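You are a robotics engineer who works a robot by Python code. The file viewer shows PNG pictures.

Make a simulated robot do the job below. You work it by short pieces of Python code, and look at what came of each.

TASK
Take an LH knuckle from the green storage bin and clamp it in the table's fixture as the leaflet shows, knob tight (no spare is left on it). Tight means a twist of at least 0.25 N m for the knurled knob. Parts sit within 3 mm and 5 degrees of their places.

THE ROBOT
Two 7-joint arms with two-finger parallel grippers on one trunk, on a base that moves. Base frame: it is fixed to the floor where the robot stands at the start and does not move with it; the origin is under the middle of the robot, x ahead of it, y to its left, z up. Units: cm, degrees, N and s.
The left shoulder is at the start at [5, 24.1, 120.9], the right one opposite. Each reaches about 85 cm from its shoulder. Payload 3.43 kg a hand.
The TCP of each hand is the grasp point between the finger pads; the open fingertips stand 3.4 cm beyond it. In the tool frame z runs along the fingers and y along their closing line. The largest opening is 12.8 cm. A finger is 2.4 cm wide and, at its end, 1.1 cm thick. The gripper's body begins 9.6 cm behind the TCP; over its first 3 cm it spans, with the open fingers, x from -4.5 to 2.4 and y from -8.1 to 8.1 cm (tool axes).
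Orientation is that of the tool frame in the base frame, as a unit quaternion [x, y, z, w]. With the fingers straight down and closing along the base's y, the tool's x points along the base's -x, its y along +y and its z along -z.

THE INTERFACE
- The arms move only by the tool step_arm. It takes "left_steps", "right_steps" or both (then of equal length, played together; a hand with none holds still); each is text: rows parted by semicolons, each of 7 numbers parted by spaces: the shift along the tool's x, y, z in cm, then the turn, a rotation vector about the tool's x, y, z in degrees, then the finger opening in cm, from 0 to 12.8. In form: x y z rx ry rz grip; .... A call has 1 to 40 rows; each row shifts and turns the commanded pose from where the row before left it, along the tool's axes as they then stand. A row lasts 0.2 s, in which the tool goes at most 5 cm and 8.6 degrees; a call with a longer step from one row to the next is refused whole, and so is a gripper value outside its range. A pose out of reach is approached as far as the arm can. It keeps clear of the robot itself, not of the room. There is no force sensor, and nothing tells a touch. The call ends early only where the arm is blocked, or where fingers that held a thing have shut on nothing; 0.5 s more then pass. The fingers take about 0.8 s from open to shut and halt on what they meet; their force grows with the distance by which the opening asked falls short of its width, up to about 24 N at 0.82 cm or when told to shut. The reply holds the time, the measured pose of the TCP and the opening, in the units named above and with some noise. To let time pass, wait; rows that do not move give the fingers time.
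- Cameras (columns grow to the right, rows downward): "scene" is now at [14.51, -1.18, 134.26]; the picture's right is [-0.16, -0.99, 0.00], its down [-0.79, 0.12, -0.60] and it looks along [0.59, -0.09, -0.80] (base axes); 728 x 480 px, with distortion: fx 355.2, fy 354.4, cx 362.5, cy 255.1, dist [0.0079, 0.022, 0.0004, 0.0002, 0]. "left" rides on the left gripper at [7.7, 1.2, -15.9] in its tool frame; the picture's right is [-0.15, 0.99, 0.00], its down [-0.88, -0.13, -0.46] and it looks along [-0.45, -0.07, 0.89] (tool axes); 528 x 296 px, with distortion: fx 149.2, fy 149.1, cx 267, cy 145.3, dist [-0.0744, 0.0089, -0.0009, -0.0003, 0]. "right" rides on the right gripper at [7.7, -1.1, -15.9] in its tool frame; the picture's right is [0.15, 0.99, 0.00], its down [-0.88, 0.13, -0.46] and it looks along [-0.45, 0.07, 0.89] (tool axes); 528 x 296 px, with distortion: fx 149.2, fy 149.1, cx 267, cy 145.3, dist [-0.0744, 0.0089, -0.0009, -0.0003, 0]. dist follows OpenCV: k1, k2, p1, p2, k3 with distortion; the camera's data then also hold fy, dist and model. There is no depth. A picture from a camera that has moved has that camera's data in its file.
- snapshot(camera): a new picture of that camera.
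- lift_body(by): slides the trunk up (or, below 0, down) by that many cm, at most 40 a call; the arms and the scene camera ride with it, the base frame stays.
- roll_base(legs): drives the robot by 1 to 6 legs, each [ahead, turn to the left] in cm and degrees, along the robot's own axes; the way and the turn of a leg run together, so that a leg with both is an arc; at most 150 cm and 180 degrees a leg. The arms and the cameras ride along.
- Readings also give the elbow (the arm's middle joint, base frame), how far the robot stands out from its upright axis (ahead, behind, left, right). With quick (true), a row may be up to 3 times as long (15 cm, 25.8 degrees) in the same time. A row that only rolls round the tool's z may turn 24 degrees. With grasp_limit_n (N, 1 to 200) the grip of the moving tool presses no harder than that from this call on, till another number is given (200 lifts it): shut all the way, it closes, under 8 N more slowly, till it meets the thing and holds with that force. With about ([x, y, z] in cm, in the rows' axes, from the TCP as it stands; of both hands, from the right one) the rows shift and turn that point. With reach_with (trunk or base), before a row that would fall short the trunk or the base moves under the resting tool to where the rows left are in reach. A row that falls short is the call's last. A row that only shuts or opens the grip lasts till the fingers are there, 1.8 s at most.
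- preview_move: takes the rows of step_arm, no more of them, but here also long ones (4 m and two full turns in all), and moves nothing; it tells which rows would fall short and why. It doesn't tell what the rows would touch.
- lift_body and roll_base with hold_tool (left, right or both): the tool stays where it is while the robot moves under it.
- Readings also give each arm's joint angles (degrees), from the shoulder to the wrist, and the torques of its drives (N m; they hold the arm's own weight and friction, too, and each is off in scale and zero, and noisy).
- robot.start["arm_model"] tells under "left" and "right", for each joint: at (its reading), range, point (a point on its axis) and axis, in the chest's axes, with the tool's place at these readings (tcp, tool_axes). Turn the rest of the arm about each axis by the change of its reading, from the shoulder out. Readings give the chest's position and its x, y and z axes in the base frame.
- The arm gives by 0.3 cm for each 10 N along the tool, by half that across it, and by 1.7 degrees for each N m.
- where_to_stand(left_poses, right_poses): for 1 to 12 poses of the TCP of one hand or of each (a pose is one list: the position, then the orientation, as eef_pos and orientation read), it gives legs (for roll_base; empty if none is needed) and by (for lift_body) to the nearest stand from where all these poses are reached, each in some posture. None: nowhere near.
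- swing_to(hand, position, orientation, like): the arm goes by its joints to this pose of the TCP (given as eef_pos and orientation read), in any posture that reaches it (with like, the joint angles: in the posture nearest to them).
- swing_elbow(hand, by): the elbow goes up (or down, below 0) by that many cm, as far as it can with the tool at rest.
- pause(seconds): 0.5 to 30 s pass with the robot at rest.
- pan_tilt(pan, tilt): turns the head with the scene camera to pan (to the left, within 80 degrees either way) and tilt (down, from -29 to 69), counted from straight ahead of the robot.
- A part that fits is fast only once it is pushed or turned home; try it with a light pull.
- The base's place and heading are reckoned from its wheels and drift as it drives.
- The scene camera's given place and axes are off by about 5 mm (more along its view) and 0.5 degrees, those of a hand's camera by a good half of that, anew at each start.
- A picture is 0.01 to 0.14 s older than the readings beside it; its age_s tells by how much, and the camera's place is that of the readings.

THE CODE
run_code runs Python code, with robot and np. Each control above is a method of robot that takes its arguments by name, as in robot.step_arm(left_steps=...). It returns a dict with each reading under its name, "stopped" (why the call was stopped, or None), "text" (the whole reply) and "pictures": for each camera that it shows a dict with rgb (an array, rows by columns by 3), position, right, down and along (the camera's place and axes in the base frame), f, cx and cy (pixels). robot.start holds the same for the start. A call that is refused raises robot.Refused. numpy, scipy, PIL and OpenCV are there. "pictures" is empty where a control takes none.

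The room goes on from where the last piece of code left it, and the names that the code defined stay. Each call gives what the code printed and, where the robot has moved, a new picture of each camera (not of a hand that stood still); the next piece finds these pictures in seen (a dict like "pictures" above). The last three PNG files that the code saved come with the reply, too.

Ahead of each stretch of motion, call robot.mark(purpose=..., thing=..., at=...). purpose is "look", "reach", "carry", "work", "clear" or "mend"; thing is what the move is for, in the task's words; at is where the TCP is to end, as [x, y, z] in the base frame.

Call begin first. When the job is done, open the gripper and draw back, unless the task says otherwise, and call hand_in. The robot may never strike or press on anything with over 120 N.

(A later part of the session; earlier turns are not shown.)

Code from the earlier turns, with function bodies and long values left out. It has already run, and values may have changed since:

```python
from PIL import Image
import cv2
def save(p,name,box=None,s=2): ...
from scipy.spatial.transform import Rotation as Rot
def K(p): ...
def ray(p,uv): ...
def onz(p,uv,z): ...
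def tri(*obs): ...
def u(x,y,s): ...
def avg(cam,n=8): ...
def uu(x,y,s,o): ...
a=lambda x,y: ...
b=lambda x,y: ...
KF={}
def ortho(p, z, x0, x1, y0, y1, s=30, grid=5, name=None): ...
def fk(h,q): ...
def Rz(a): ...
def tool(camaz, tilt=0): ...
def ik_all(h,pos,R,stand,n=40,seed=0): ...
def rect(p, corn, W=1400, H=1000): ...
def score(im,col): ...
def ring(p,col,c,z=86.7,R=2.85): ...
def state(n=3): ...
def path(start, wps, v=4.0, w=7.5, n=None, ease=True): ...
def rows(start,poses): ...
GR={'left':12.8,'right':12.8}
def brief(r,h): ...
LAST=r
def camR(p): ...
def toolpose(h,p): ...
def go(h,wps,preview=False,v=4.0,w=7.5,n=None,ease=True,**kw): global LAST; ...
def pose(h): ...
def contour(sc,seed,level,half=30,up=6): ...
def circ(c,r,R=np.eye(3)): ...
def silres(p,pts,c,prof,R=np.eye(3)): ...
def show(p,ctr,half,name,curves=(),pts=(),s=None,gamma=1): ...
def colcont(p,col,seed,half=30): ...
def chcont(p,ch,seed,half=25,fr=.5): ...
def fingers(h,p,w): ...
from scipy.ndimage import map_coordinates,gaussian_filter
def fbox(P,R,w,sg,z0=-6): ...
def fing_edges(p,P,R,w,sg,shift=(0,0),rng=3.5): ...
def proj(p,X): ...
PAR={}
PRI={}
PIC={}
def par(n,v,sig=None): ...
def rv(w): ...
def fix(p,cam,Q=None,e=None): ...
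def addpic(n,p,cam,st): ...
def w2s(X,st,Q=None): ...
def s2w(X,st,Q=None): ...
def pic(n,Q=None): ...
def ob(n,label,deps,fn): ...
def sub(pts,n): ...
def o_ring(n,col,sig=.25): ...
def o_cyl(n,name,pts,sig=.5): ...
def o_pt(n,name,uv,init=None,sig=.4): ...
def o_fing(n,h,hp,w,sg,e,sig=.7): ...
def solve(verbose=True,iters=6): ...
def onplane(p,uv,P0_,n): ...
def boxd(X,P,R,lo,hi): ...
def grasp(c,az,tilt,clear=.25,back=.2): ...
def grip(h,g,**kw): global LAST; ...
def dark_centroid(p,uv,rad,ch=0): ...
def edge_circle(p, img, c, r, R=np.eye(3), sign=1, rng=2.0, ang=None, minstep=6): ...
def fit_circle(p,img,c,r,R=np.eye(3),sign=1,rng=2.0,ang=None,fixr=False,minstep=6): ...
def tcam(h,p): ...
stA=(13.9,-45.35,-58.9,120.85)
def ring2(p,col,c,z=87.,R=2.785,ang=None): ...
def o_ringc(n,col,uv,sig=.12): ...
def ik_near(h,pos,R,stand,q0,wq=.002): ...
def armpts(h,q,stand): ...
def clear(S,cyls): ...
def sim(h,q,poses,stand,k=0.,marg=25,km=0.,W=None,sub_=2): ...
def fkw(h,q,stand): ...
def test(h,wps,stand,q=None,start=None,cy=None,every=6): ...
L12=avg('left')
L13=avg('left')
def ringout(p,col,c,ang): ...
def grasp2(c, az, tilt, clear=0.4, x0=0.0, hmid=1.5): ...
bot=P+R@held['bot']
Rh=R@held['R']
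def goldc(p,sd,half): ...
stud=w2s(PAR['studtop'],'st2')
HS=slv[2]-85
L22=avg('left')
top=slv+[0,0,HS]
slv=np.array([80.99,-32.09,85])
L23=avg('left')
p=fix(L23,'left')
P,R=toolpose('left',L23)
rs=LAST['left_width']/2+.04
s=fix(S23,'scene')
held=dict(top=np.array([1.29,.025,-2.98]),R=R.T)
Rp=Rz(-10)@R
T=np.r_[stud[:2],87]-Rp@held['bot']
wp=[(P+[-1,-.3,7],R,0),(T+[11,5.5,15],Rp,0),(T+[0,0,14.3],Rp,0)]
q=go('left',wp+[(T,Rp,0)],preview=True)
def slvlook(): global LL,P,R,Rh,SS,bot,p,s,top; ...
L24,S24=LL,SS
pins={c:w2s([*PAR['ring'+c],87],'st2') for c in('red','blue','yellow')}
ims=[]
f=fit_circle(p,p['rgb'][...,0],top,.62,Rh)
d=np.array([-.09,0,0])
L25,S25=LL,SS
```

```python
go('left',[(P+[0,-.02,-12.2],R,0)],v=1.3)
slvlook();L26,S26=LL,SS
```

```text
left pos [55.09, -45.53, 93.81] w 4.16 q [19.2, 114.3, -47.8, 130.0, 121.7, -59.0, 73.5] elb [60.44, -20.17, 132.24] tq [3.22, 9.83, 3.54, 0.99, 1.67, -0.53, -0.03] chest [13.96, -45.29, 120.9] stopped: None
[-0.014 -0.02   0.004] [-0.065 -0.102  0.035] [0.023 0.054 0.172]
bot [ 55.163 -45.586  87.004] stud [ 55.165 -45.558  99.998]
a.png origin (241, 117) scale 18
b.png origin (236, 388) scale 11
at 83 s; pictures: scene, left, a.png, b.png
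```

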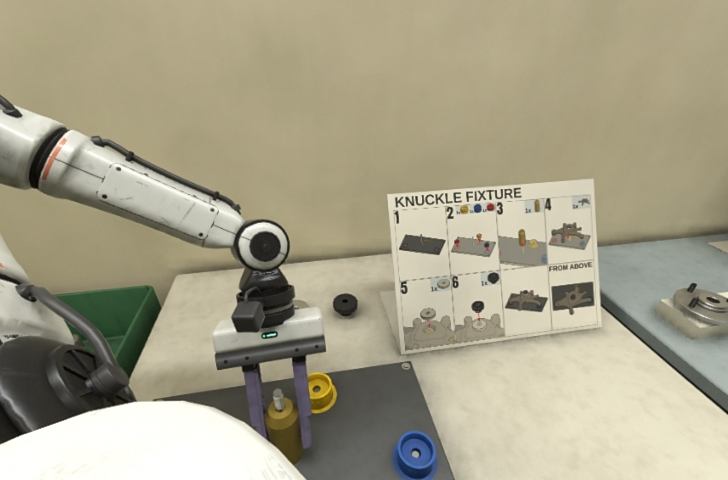

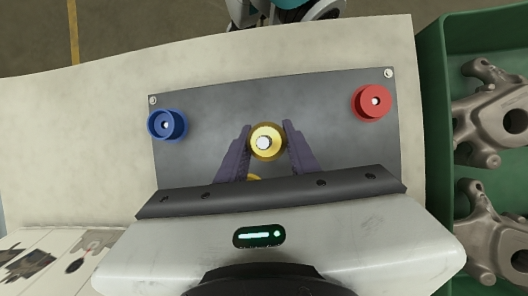

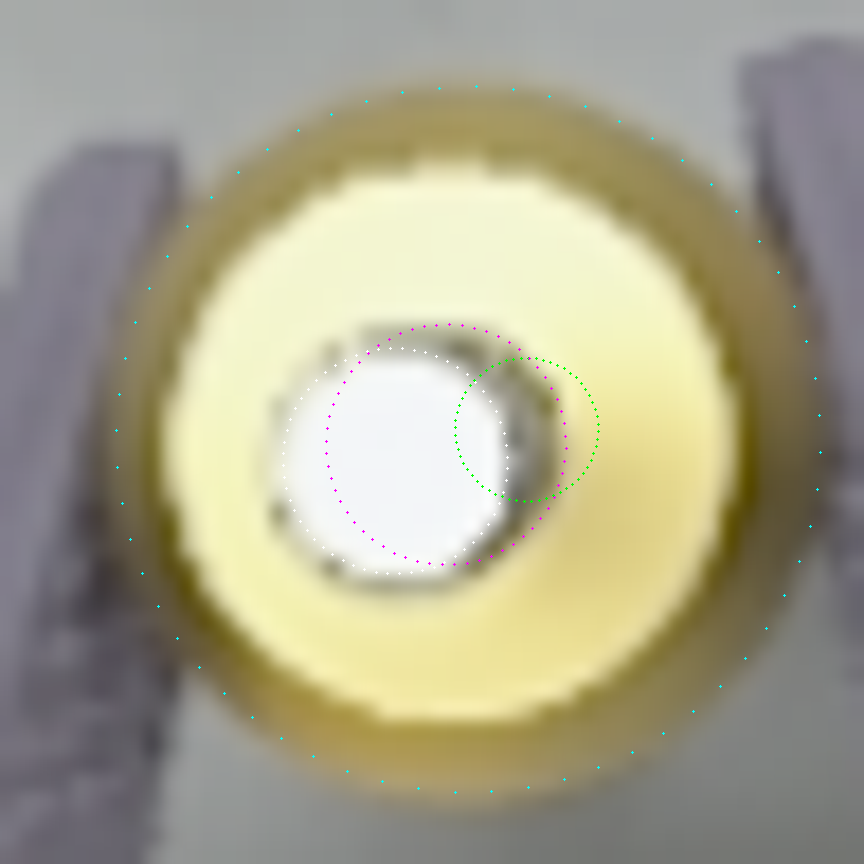

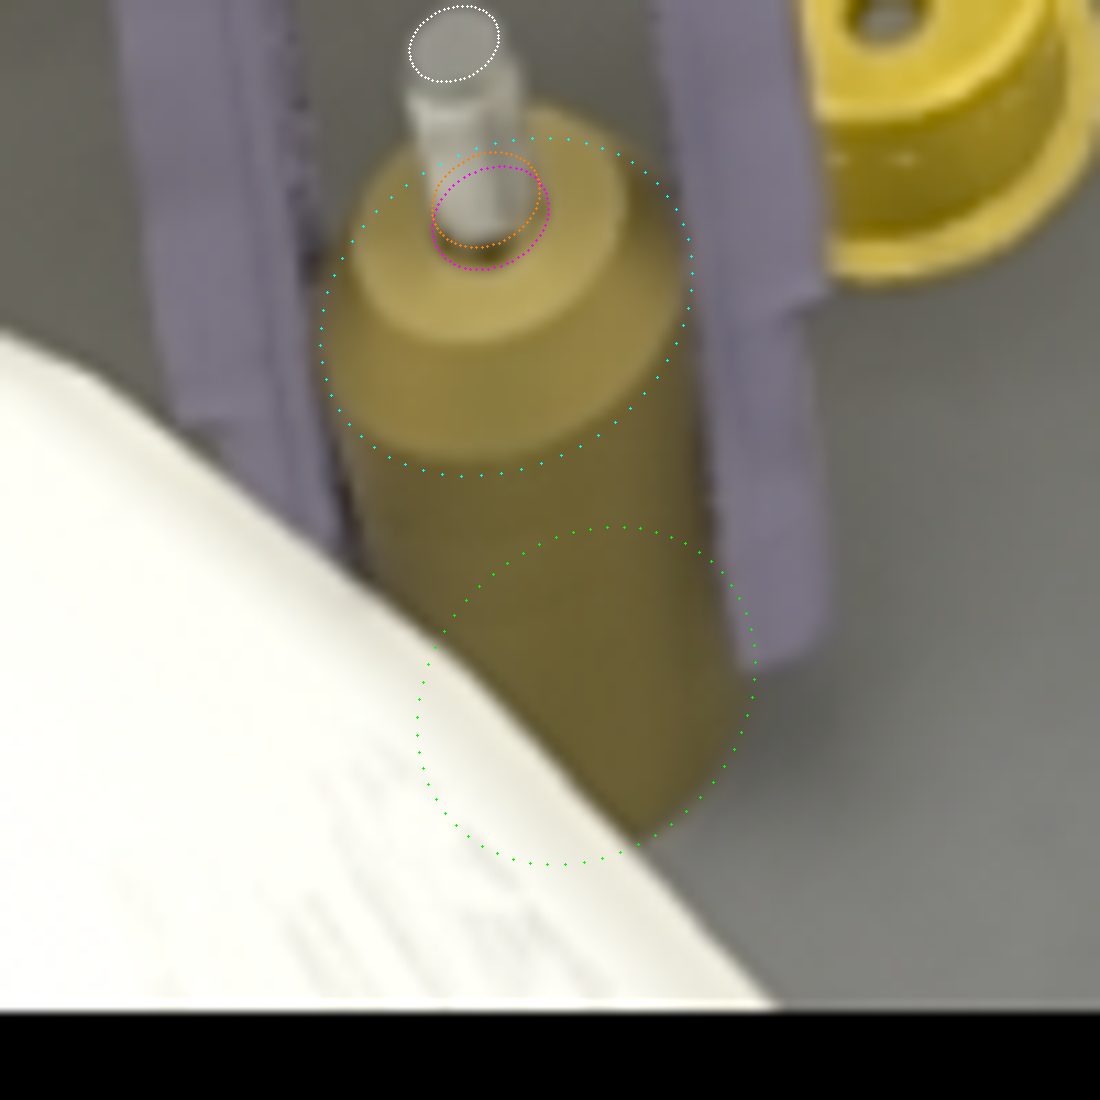

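```python
robot.mark(purpose="work",thing="press the brass sleeve home",at=(P+[0,0,-.25]).round(1).tolist())
go('left',[(P+[0,0,-.25],R,0)],v=.6)
robot.mark(purpose="clear",thing="brass sleeve",at=(P+[0,0,16]).round(1).tolist())
grip('left',8.5)
bore=w2s(PAR['bore'],'st2');print(bore)
KV={'L12':L12,'L13':L13,'L22':L22,'L23':L23,'L24':L24,'L25':L25};ims=[];KO={}
for n,pp in KV.items():
    q=fix(pp,'left');c=proj(q,bore+[-2,0,-2])[0];KO[n]=(int(c[0]-64),int(c[1]-64))
    im=show(q,c,64,None,[circ(bore,2.62)]+[circ(w2s(PAR[k],'st2'),.2) for k in('keye','bossL','bossM','bossR')],s=6,gamma=.8);cv2.putText(im,n,(5,20),0,.6,(255,255,255),2);ims.append(im)
for i,nm in enumerate('abc'): Image.fromarray(np.hstack(ims[2*i:2*i+2])).save(nm+'.png')
```

```text
left pos [55.09, -45.53, 93.81] w 4.16 q [19.1, 114.2, -47.7, 130.0, 121.7, -59.0, 73.5] elb [60.72, -20.12, 131.91] tq [2.06, 8.33, 3.23, 0.89, 0.96, -0.51, 0.13] chest [13.92, -45.28, 120.92] stopped: None
left pos [55.04, -45.39, 93.38] w 8.52 q [18.8, 113.8, -47.9, 129.9, 121.2, -58.7, 73.6] elb [60.89, -20.15, 131.98] tq [3.37, 10.59, 3.3, -0.2, 0.44, -0.13, 0.05] chest [13.97, -45.46, 120.91] stopped: None
[52.957  6.243 81.345]
at 85 s; pictures: scene, left, a.png, b.png, c.png
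```

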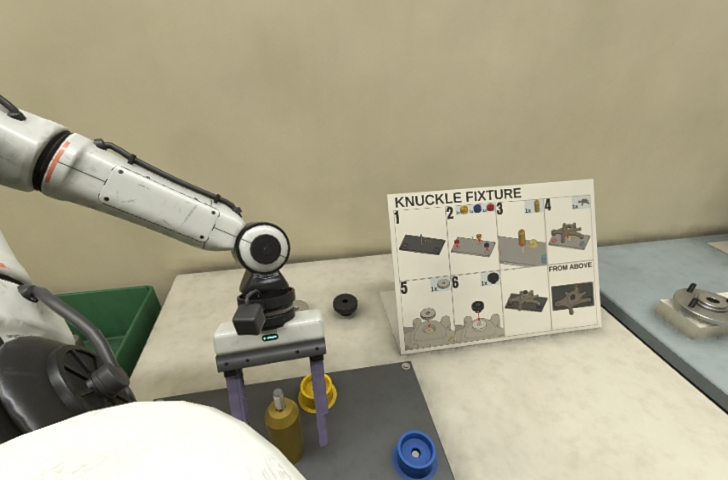

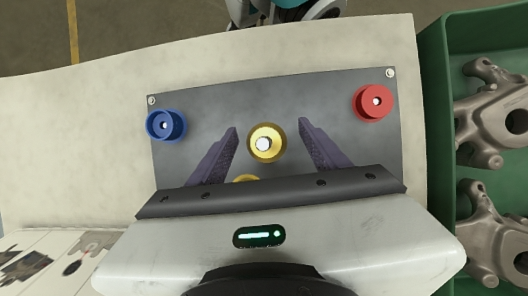

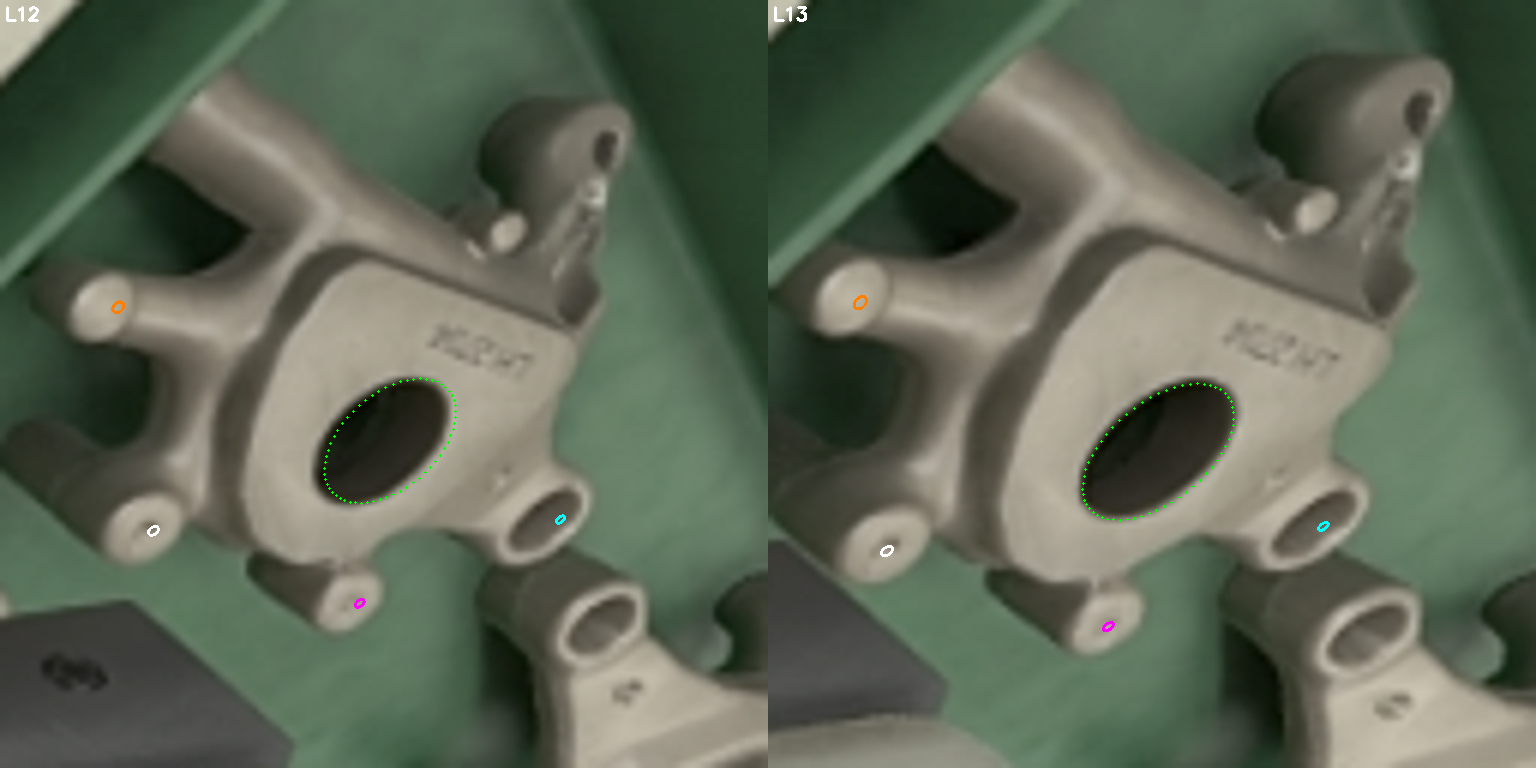

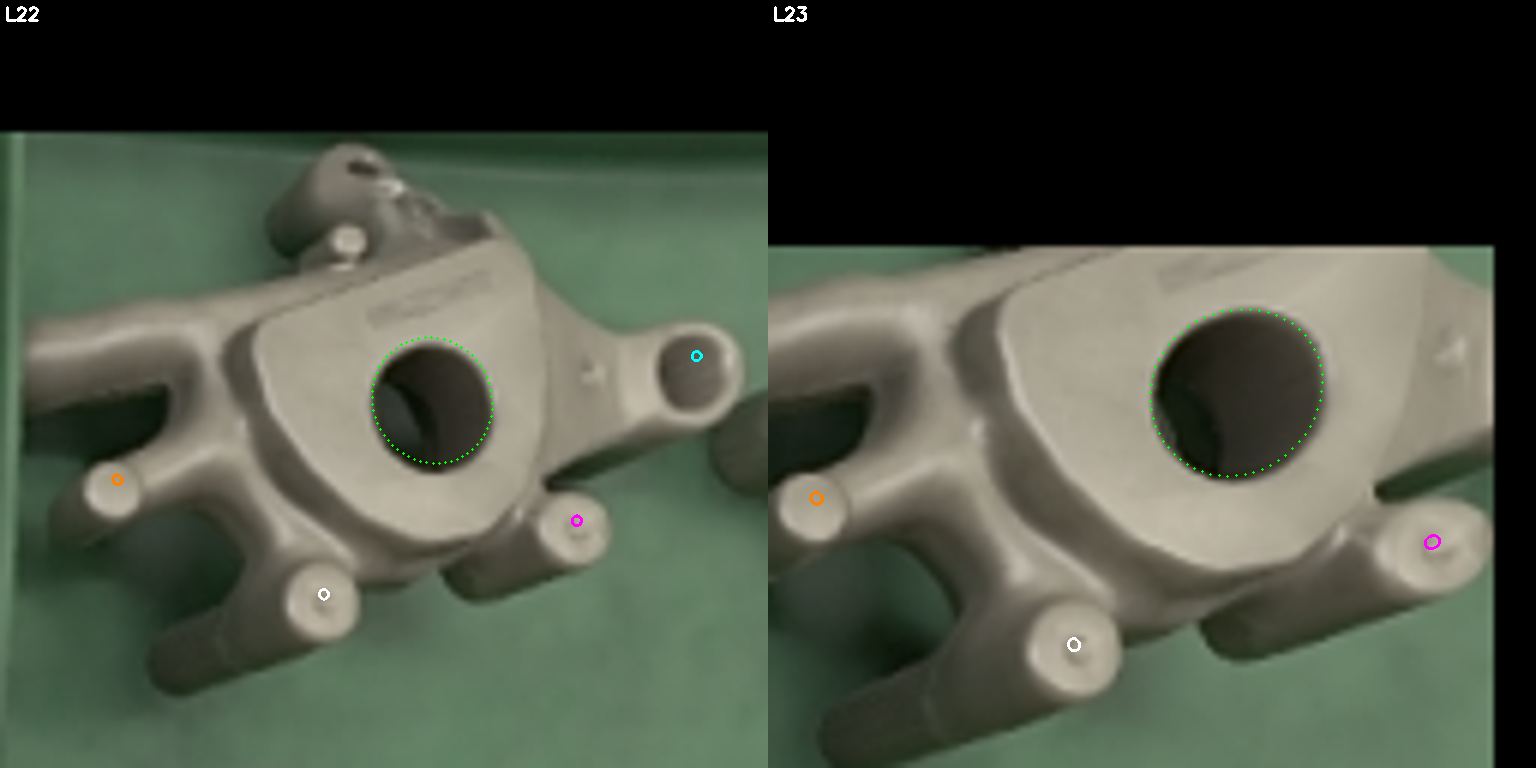

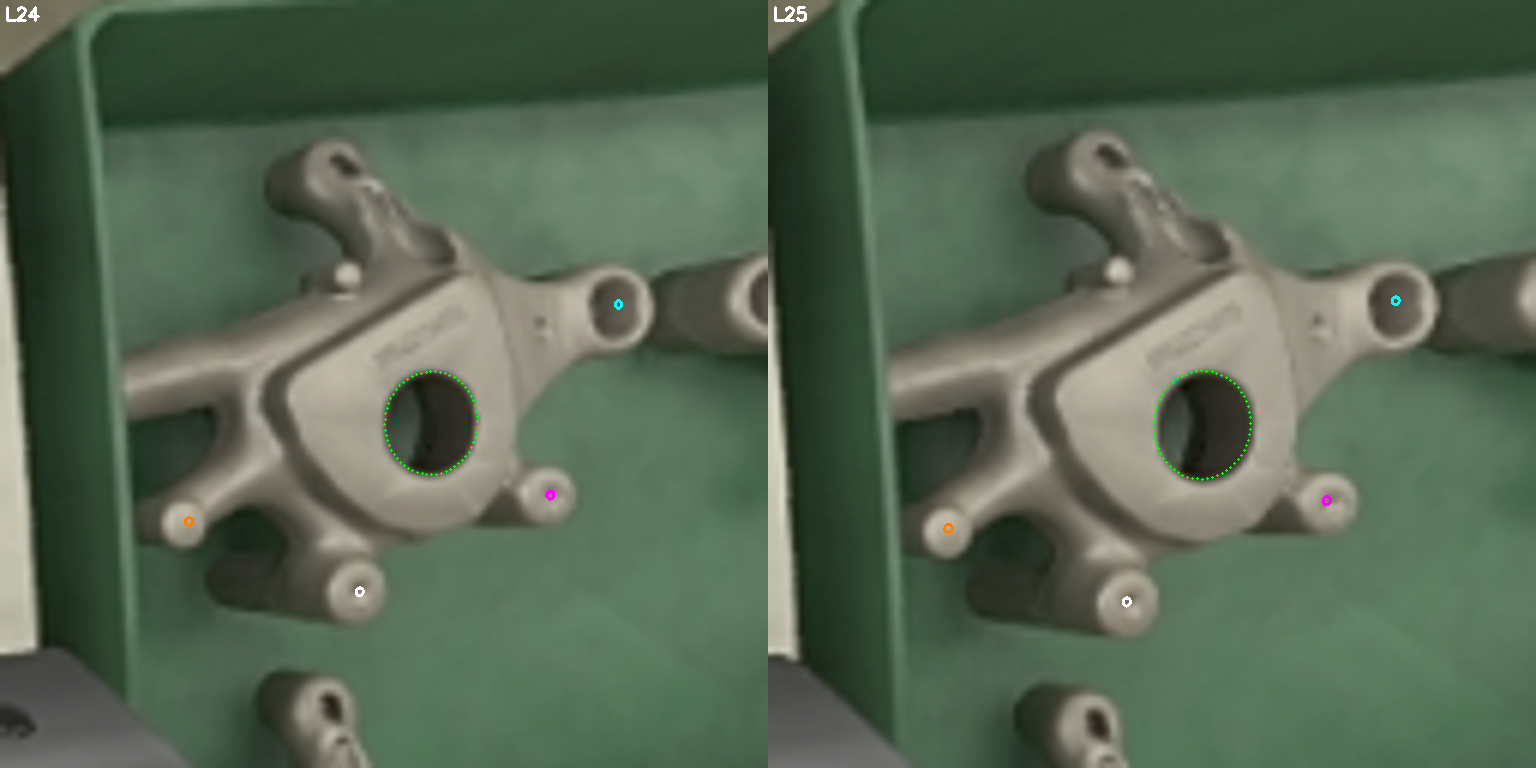

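```python
picks={'L12':dict(keye=(546,523),bossL=(351,601),bossM=(143,529),bossR=(104,307),nub=(507,231),tie=(605,151)),
'L13':dict(keye=(547,528),bossL=(340,623),bossM=(119,544),bossR=(85,297),nub=(547,210),tie=(651,114)),
'L22':dict(keye=(694,371),bossL=(576,531),bossM=(323,605),bossR=(112,490),nub=(348,240),tie=(364,169)),
'L23':dict(bossL=(671,548),bossM=(307,654),bossR=(44,509)),
'L24':dict(keye=(616,306),bossL=(549,496),bossM=(356,594),bossR=(183,525),nub=(348,275),tie=(344,165)),
'L25':dict(keye=(630,304),bossL=(562,503),bossM=(360,605),bossR=(179,535),nub=(351,272),tie=(342,155))}
def addp(n,pp,cam,st):
    addpic(n,pp,cam,st);PRI['e'+n]=(np.zeros(6),np.array([.08]*6) if cam!='scene' else np.array([.06]*3+[.05]*3))
for n,pp in KV.items():
    if n not in PIC: addp(n,pp,'left','st2')
    for k,xy in picks[n].items(): o_pt(n,k,uu(*xy,6,KO[n]),KF.get(k),.35)
    q=pic(n);f=fit_circle(q,q['rgb'][...,0],bore,2.65,rng=3);print(n,f);o_pt(n,'bore',proj(q,f[0])[0],sig=.2)
o_pt('S0','nub',uu(797,560,6,(170,215)));o_pt('L1','nub',uu(503,402,10,(225,58)));o_pt('L1','tie',uu(584,151,10,(225,58)));o_pt('R1','tie',uu(462,122,10,(330,115)))
for n in('L24','L25'):
    q=pic(n)
    for c,ch in (('red',2),('blue',0)):
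        f=fit_circle(q,q['rgb'][...,ch],pins[c]+[0,0,1.25],.45,sign=-1);o_ringc(n,c,proj(q,f[0]-[0,0,1.25])[0],.25)
for n in('L22',):
    q=pic(n);f=fit_circle(q,q['rgb'][...,0],slv+[0,0,HS],.62);o_pt(n,'slvtop',proj(q,f[0])[0],sig=.2)
solve(['left','scene','zp','st2','bore','keye','bossL','bossM','bossR','nub','tie','studtop','ringred','ringblue','ringyellow'],4)
# visual hull in start frame
gx=np.arange(34,66,.2);gy=np.arange(-13,27,.2);gz=np.arange(70,82.2,.2)
VX=np.stack(np.meshgrid(gx,gy,gz,indexing='ij'),-1).reshape(-1,3);occ=np.ones(len(VX),bool)
ang=np.radians(3.85);ex=np.array([np.cos(ang),np.sin(ang),0]);ey=np.array([-np.sin(ang),np.cos(ang),0]);rim0=np.array([35.2,-14.5,86.8])
for n in('S0','L1','R1','L12','L13','L22','L23','L24','L25'):
    q=pic(n);st=PIC[n][2];i=np.where(occ)[0];uv=proj(q,w2s(VX[i],st));f=q['rgb'].astype(float);gr=(f[...,1]-f[...,0])/(f[...,1]+f[...,0]+8)
    val=map_coordinates(gr,[uv[:,1],uv[:,0]],order=1,cval=-1)
    o=s2w(q['position'],st);X=VX[i];Xr=X+(o-X)*((rim0[2]-X[:,2])/(o[2]-X[:,2]))[:,None]
    vis=((Xr-rim0)@ex>1.2)&((Xr-rim0)@ey>1.2)
    occ[i[(val>.06)&vis]]=False
OC=occ.reshape(len(gx),len(gy),len(gz))
from scipy.ndimage import label
lab,_=label(OC);OC=lab==lab[np.argmin(abs(gx-48)),np.argmin(abs(gy-8)),np.argmin(abs(gz-79))]
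hm=np.where(OC.any(2),(OC*gz).max(2),70);im=cv2.applyColorMap(((hm-70)/12.2*255).astype(np.uint8)[::-1,::-1],cv2.COLORMAP_TURBO)[...,::-1]
Image.fromarray(cv2.resize(im,None,fx=6,fy=6,interpolation=cv2.INTER_NEAREST)).save('a.png')
ims=[]
for y in(24,23,22,21,20,19,17,15,-1,-2,-3,-4,-5,-6,-8,-10):
    sl=OC[np.argmin(abs(gx-41)):np.argmin(abs(gx-57)),np.argmin(abs(gy-y)),:].T[::-1]
    im=cv2.resize((sl*200).astype(np.uint8),None,fx=4,fy=4,interpolation=cv2.INTER_NEAREST);im=np.dstack([im]*3);im[::20,:,1]=90;im[:,::20,1]=90;cv2.putText(im,'y=%g'%y,(5,20),0,.6,(255,255,0),2);ims.append(im)
Image.fromarray(np.vstack([np.hstack(ims[i:i+4]) for i in range(0,len(ims),4)])).save('b.png')
```

```text
L12 (array([53.248,  6.045, 81.345]), np.float64(2.6898900643958683), 60, np.float64(0.1413596404364374))
L13 (array([52.937,  6.249, 81.345]), np.float64(2.701683953948452), 60, np.float64(0.15335658480634948))
L22 (array([53.308,  6.284, 81.345]), np.float64(2.678794923939901), 60, np.float64(0.11807903042183414))
L23 (array([53.048,  6.39 , 81.345]), np.float64(2.6916816479657), 60, np.float64(0.23543632662617614))
L24 (array([52.991,  6.178, 81.345]), np.float64(2.6773184222451225), 60, np.float64(0.14035148955872723))
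L25 (array([53.07 ,  6.441, 81.345]), np.float64(2.692005879973418), 60, np.float64(0.10532281666100551))
scene [ 0.087 -0.045  0.08   0.237 -0.059  0.015] +- [0.06 0.06 0.05 0.05 0.05 0.04]
left [ 0.045  0.245 -0.057 -0.259 -0.103  0.087] +- [0.02 0.03 0.05 0.06 0.05 0.05]
st2 [-0.687 -1.153 -0.737] +- [0.05 0.06 0.06]
zp [86.999] +- [0.05]
ringred [ 50.157 -28.18 ] +- [0.05 0.04]
ringyellow [ 64.244 -48.384] +- [0.07 0.06]
ringblue [ 52.714 -61.677] +- [0.07 0.06]
studtop [ 55.854 -44.386  99.973] +- [0.06 0.06 0.05]
bore [53.094  7.435 81.22 ] +- [0.07 0.05 0.08]
keye [46.554 23.409 77.287] +- [0.07 0.08 0.1 ]
bossL [56.953 14.553 81.021] +- [0.07 0.06 0.08]
bossM [61.695  3.946 80.763] +- [0.07 0.06 0.08]
bossR [57.927 -4.923 79.834] +- [0.07 0.05 0.08]
nub [45.224  4.426 79.774] +- [0.07 0.07 0.1 ]
tie [38.195  8.146 76.125] +- [0.09 0.1  0.12]
worst [(1.72, 'S0', 'nub'), (1.71, 'S1', 'fing'), (1.45, 'L13', 'bossM'), (1.35, 'S0', 'keye'), (1.25, 'L13', 'keye'), (1.24, 'S17', 'studtop'), (1.02, 'R1', 'bossL'), (0.98, 'R1', 'fing')] median 0.32
at 85 s; pictures: a.png, b.png
```

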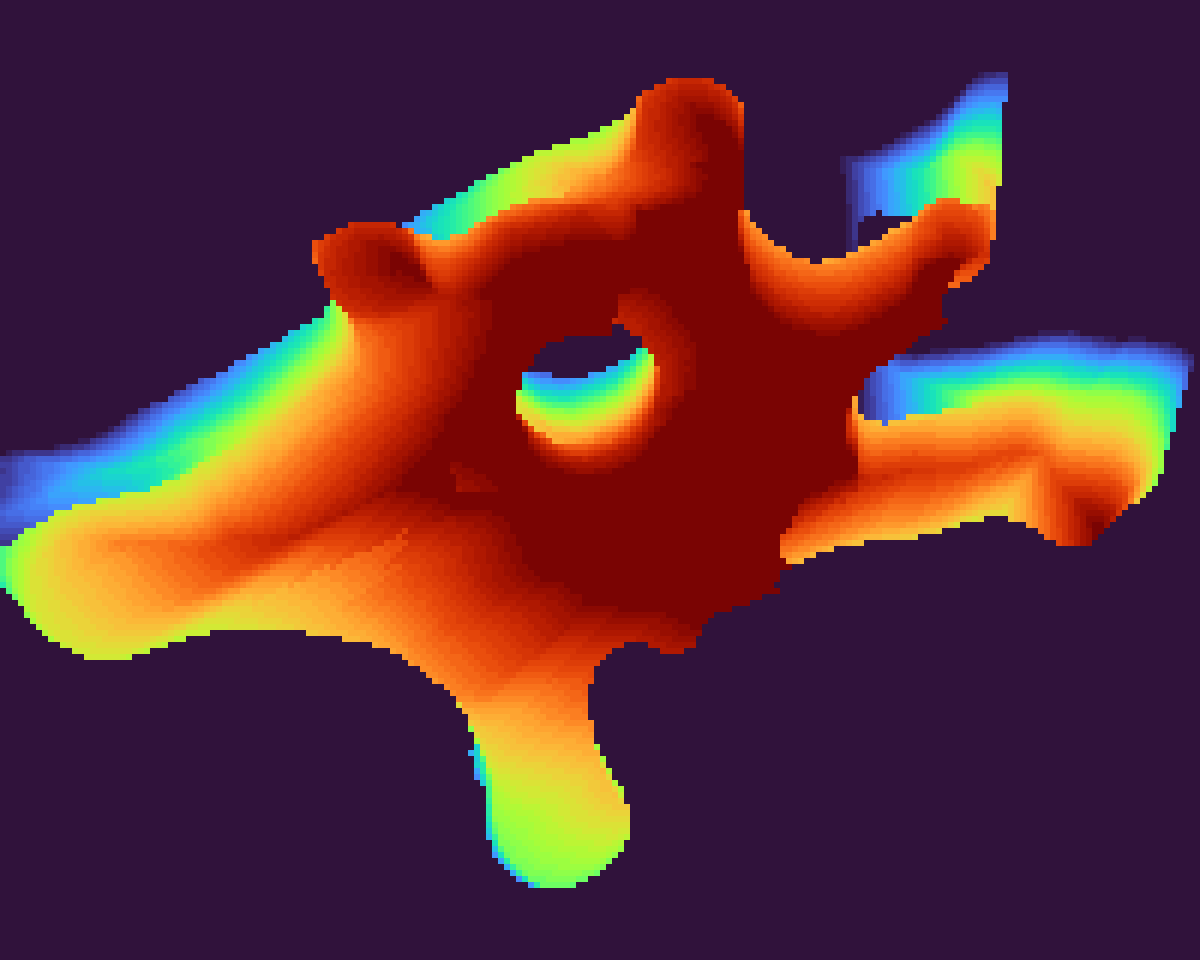

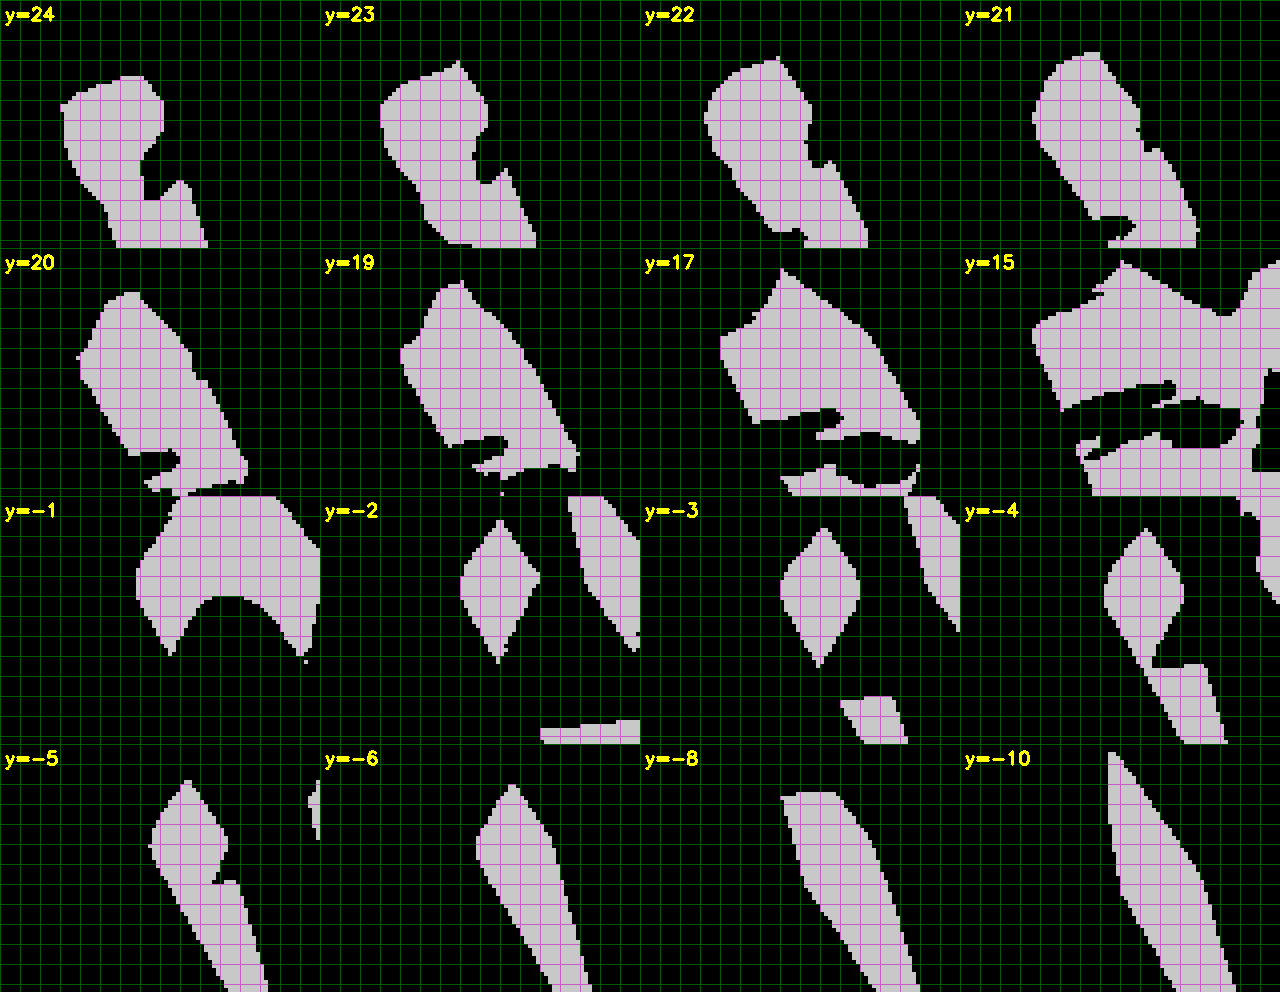

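```python
def wpic(n):
    q=pic(n);st=PIC[n][2];Rr=rv([0,0,-PAR[st][2]]);q['position']=s2w(q['position'],st)
    for k in('right','down','along'): q[k]=Rr@q[k]
    return q
Image.fromarray(np.vstack([np.hstack([ortho(wpic(n),81.2,43,60,-2,15,s=28,grid=2) for n in r_]) for r_ in(('L1','S0','L12'),('L13','L22','L24'))])).save('a.png')
Image.fromarray(np.hstack([(255*(ortho(wpic(n),86.8,32,66,-20,-8,s=25,grid=2)/255.)**.7).astype(np.uint8) for n in('L1','S0','L12','L22','L24')])).save('b.png')
ims=[]
for n in('L22','L23','L12','L24'):
    q=wpic(n);c_=PAR['bossM'];ims.append(cv2.resize(show(q,proj(q,c_-[0,0,4])[0],32,None,[circ(c_,1.55),circ([*c_[:2],73],1.7),circ([*c_[:2],72],1.7)],s=8,gamma=.7),(512,512)))
q=wpic('S0');c_=PAR['keye'];ims.append(show(q,proj(q,c_-[0,0,2])[0],32,None,[circ(c_,1.7),circ([*c_[:2],73],1.9),circ([*c_[:2],72],1.9)],s=8,gamma=.7))
c_=np.array([50.5,-9.8,76.3]);ims.append(show(q,proj(q,c_-[0,0,2])[0],32,None,[circ(c_,1.7),circ([*c_[:2],73],1.8),circ([*c_[:2],72],1.8)],s=8,gamma=.7))
Image.fromarray(np.vstack([np.hstack(ims[:3]),np.hstack(ims[3:])])).save('c.png')
```

```text
at 85 s; pictures: a.png, b.png, c.png
```

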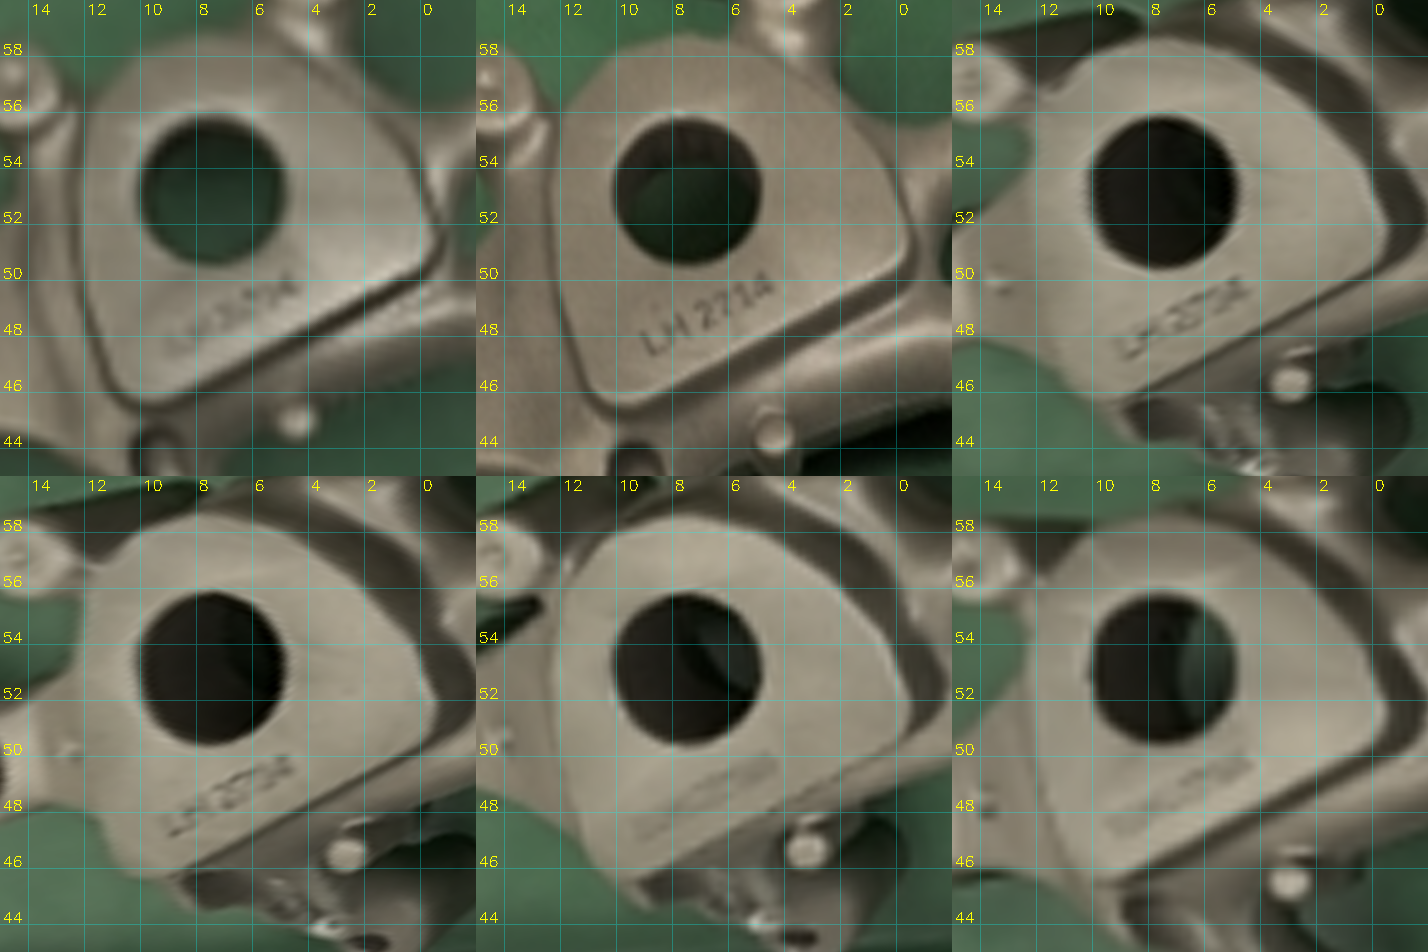

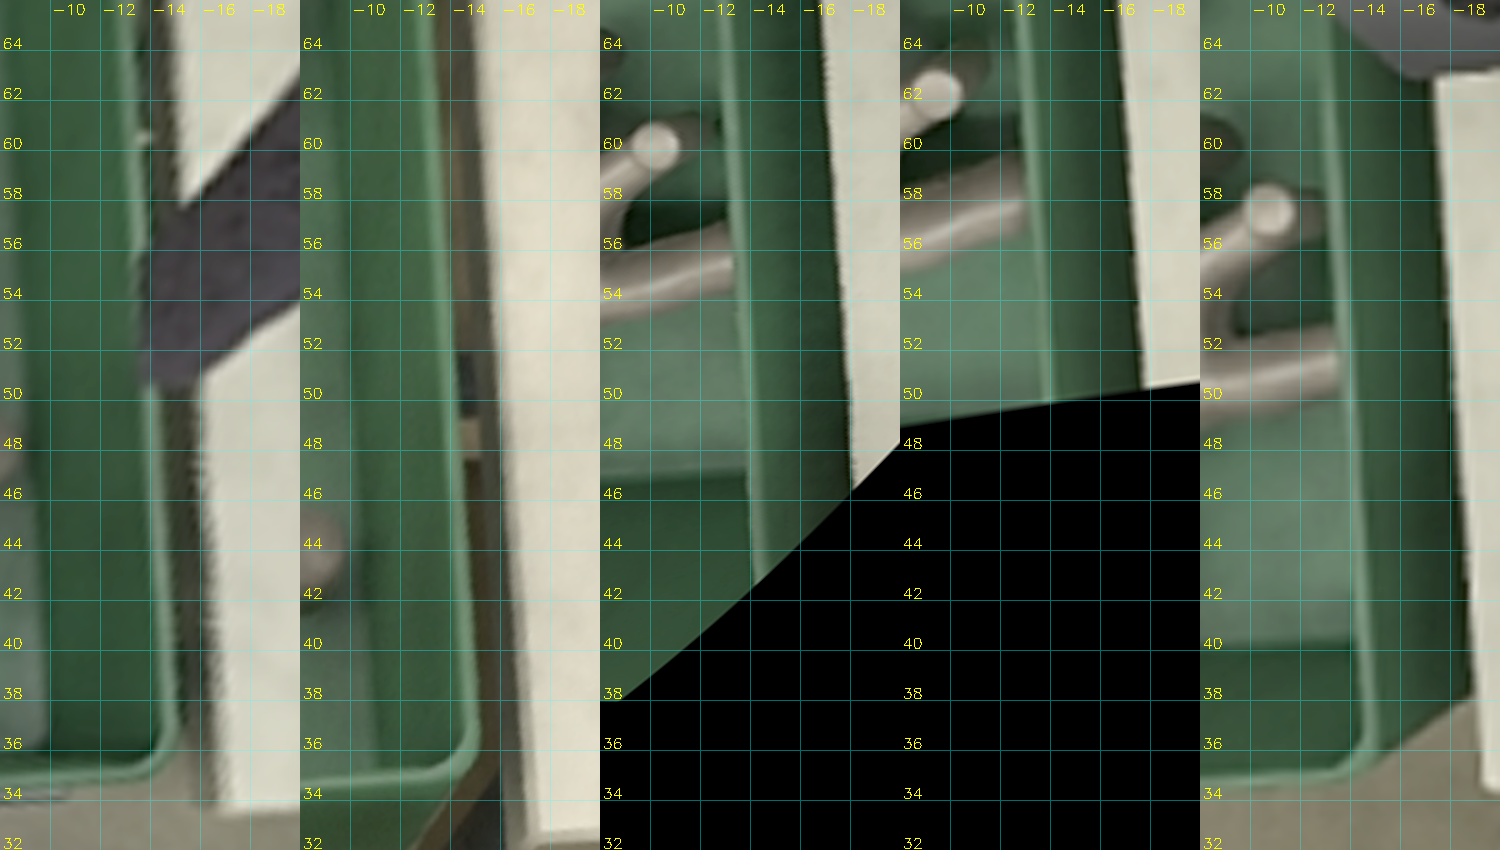

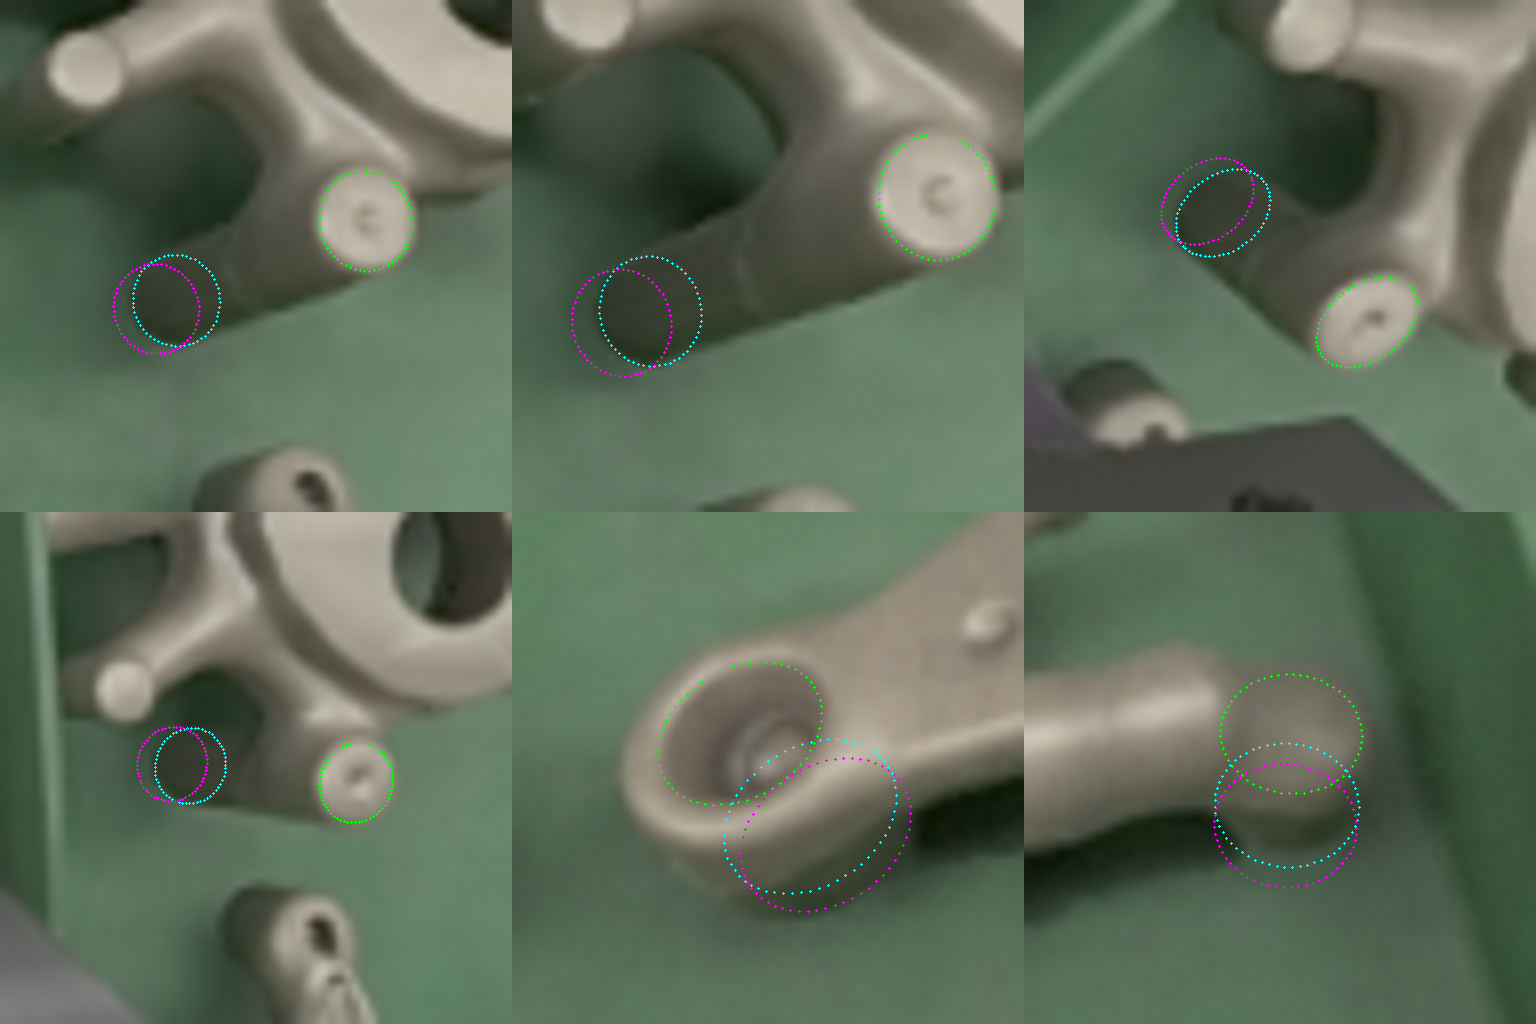

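```python
stB=(11.6,-42.1,30,114.9)
def kgrasp(st):
    yaw=PAR[st][2];RL=tool(105+yaw,15);RR=tool(103+yaw,8)
    return (w2s([46.72,22.7,76.4],st)-1.5*RL[:,2],RL),(w2s([50.38,-4.7,77.25],st)-1.2*RR[:,2],RR)
(GL,RL),(GRr,RR)=kgrasp('st2');bore=w2s(PAR['bore'],'st2');stud=w2s(PAR['studtop'],'st2')
def kmove(G,R,b,yaw): return (np.array(b)+Rz(yaw)@(G-bore),Rz(yaw)@R,0)
KP=[(bore+[0,0,17],0),(bore+[1,-17,28],-1),(np.r_[stud[:2],110.5],-3.1),(np.r_[stud[:2],97],-3.1)]
P,R=pose('left');cy=[(stud,2.2,100)]
for sgn in(1,-1):
    print('LEFT',sgn)
    azs=185+sgn*45
    q=test('left',[(P+[1,0,11],R,7.5),(np.array([53,-62,110.]),tool(azs,5),7.5)],stA,cy=cy,every=40)
    P1,R1_=fkw('left',q,stB);a1=azs+88.9;a2=465 if sgn>0 else 105;print(P1,a1)
    q=test('left',[((P1+GL+[0,0,22])/2,tool((a1+a2)/2,10),7.5),(GL+[0,0,16],RL,7.5),(GL,RL,7.5)],stB,q,cy=cy,every=8)
    q=test('left',[kmove(GL,RL,*k) for k in KP],stB,q,cy=cy,every=8)
print('RIGHT')
q=LAST['right_joint angles'];P1,R1_=fkw('right',q,stB);print(P1)
q=test('right',[(np.array([56,-30,108.]),tool(150,4),6),(GRr+[0,0,16],RR,6),(GRr,RR,6)],stB,q,cy=cy)
q=test('right',[kmove(GRr,RR,*k) for k in KP],stB,q,cy=cy)
```

```text
LEFT 1
    11 [-13. 135.  24. 125. 133. -66. 151.] [ 59. -32. 142.] 0.0
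   clear [14.9  2.7] err 0.0
[ 28.998  -3.326 104.05 ] 318.9
    7 [-19. 144.   9. 108. 145. -53. 172.] [  4.   2. 138.] 1.09
    15 [-38. 146.   3.  82. 164. -43. 172.] [ 10.   5. 134.] 4.79
    23 [-66. 146.  28.  32. 164. -59. 172.] [ 17.   8. 124.] 24.46
    25 [-66. 146.  29.  34. 164. -55. 172.] [ 17.   8. 124.] 28.29
   clear [15.9 47.1] err 28.29
    7 [-66. 146.  31.  22. 164. -71. 172.] [ 17.   8. 124.] 15.07
    15 [-66. 147.  32.  24. 164. -99. 172.] [ 17.   8. 124.] 22.53
    23 [ -66.  147.   63.   36.  164. -101.  172.] [ 18.   7. 125.] 37.9
    27 [-66. 147.  67.  46. 164. -88. 172.] [ 18.   7. 125.] 39.3
   clear [22.8 51.7] err 39.5
LEFT -1
    11 [-25. 132.  38. 120. 130. -78.  66.] [ 62. -35. 140.] 0.0
   clear [14.9  2.7] err 0.0
[ 28.997  -3.326 104.05 ] 228.9
    7 [-47. 139.  46.  91. 122. -88.   2.] [ 11.   7. 131.] 0.0
    15 [-64. 147.  48.  64. 108. -78. -70.] [ 17.   7. 125.] 1.13
    22 [-66. 147.  23.  80. 108. -37. -73.] [ 17.   8. 124.] 5.91
   clear [ 2.7 46.4] err 5.91
    7 [-66. 147.  71.  73.  96. -94. -71.] [ 18.   7. 125.] 0.66
    15 [-64. 147.  85. 104. 110. -95. -37.] [ 17.   7. 126.] 12.31
    22 [-65. 147.  75. 124.  97. -58. -20.] [ 18.   7. 126.] 12.01
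   clear [ 4.  26.3] err 18.28
RIGHT
[ 59.001 -60.446 112.152]
    5 [ -26.  143.   41.  104.  -42.   81. -102.] [ 48. -70. 137.] 0.0
    11 [-54. 147.  69. 102. -57.  68. -42.] [ 55. -63. 130.] 6.29
    17 [-57. 147.  55. 115. -76.  30.   2.] [ 56. -62. 128.] 16.76
    21 [-62. 147.  36. 120. -92.   2.   7.] [ 57. -62. 126.] 20.89
   clear [6.2 1.6] err 26.03
    5 [-66. 147.  63. 111. -77.  33.   0.] [ 57. -61. 125.] 12.15
    11 [-66. 147.  83. 106. -70.  69.   1.] [ 57. -61. 126.] 2.4
    17 [-46. 119.  74. 125. -59.  89.  -7.] [ 52. -77. 126.] 0.0
    23 [-37.  81.  57. 139. -76. 101. -24.] [ 43. -88. 112.] 0.0
    25 [-39.  78.  50. 141. -84.  97. -26.] [ 42. -88. 110.] 0.0
   clear [6.6 3.1] err 13.09
at 85 s; pictures: none, as the robot has not moved
```

```python
def BtoA(w,A=stA,B=stB):
    Rr=Rz(A[2]-B[2]);return (Rr@(w[0]-[B[0],B[1],B[3]])+[A[0],A[1],A[3]],Rr@w[1],w[2])
def prev_long(h,wps):
    st=(*pose(h),GR[h]);print(h,robot.preview_move(**{h+'_steps':';'.join(rows(st,wps))})['text'])
prev_long('right',[BtoA(w) for w in [(np.array([56,-30,108.]),tool(150,4),6),(GRr+[0,0,16],RR,6),(GRr,RR,6)]+[kmove(GRr,RR,*k) for k in KP]])
prev_long('left',[(P+[1,0,15],R,7.5)]+[BtoA(w) for w in [(np.array([30,10,102.]),tool(190,10),7.5),(GL+[0,0,16],RL,7.5),(GL,RL,7.5)]+[kmove(GL,RL,*k) for k in KP]])
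qL=test('left',[(P+[1,0,15],R,7.5)],stA,cy=cy,every=40)
for h,q0,G_,R_ in(('left',qL,GL,RL),('right',np.array(LAST['right_joint angles']),GRr,RR)):
    stH=(*stB[:3],120.9);tg=G_+[0,0,27];a0=fkw(h,q0,stH)[0];print(h,a0)
    for s_ in ik_all(h,tg,R_,stH,30):
        cl=[];dev=0;zm=999
        for t in np.linspace(0,1,25):
            S,tt,_,pts=armpts(h,q0*(1-t)+s_[0]*t,stH);cl.append(clear(S,cy));dev=max(dev,np.linalg.norm(np.cross(tt-a0,(tg-a0)/np.linalg.norm(tg-a0))));zm=min(zm,tt[2])
        print(s_[0],s_[1],np.min(cl,0).round(1),round(dev,1),round(zm,1))
```

```text
right right hand would fall short: row 1, 2, 3, 4, 5, 6 (row 1: joint 1, 2 at its end (1 is at the shoulder); short by 1.0 cm and 2.0 degrees; another posture of the arm reaches the last pose; with reach_with the robot looks for a place from which the rows are in reach)
left every row is in reach
    5 [ 37. 122. -35. 126. 138. -85.  77.] [ 56. -17. 134.] 0.0
   clear [14.9  2.7] err 0.0
left [ 12.636   0.078 108.323]
[117.  -8. 143.  52.  24.  66.  55.] [ 30.  -7. 134.] [ 9.4 48.6] 65.4 99.6
[  99.  -18.   95.   52. -108.  -82. -139.] [ 33. -11. 126.] [12.5 40.6] 52.2 104.2
[100.  33. -98.  52. -97.  94.  92.] [ 19.   8. 126.] [ 9.9 49.4] 19.3 101.4
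[ 99.  33. -95.  52.  81. -95. -88.] [ 20.   8. 125.] [ 5.3 53.5] 9.5 96.9
[  92.   33.  -80.   52.   69. -101.  -89.] [ 20.   8. 122.] [ 6.7 53.5] 9.6 98.0
[  92.   33.  -79.   52.   69. -101.  -89.] [ 20.   8. 122.] [ 7.1 53.5] 9.3 98.4
[  92.   33.  -80.   52.   69. -101.  -89.] [ 20.   8. 122.] [ 6.7 53.5] 9.6 98.0
[  81.   28.  -50.   52.   43. -111.  -96.] [ 22.   7. 118.] [10.6 52.8] 10.5 101.6
[  77.   -9.   40.   52.  -58. -106. -136.] [ 32.  -7. 116.] [13.7 39.8] 29.6 104.4
[ 77.  -9.  38.  52. 124. 106.  44.] [ 32.  -6. 115.] [14.3 39.8] 56.6 105.0
right [ 59.001 -60.446 118.152]
[ 123.  -21. -139.   51.  -21.   67.  -27.] [ 43. -38. 135.] [10.9  3.5] 8.9 102.8
[ 114.  -14. -117.   51.  -49.   74.  -17.] [ 47. -39. 132.] [12.7  2.9] 10.5 104.3
[ 110.  -12. -110.   51.  -58.   77.  -14.] [ 48. -39. 131.] [12.4  2.6] 11.7 104.1
[  83.  -16.  -56.   51.   62. -105.  167.] [ 48. -37. 118.] [12.   3.5] 41.8 104.8
[  78.  -19.  -44.   51.   48. -110.  163.] [ 47. -36. 116.] [10.7  1.8] 42.8 104.1
[  77.  -21.  -41.   51.   43. -111.  162.] [ 46. -36. 116.] [10.3  1.2] 42.9 104.1
at 85 s; pictures: scene
```

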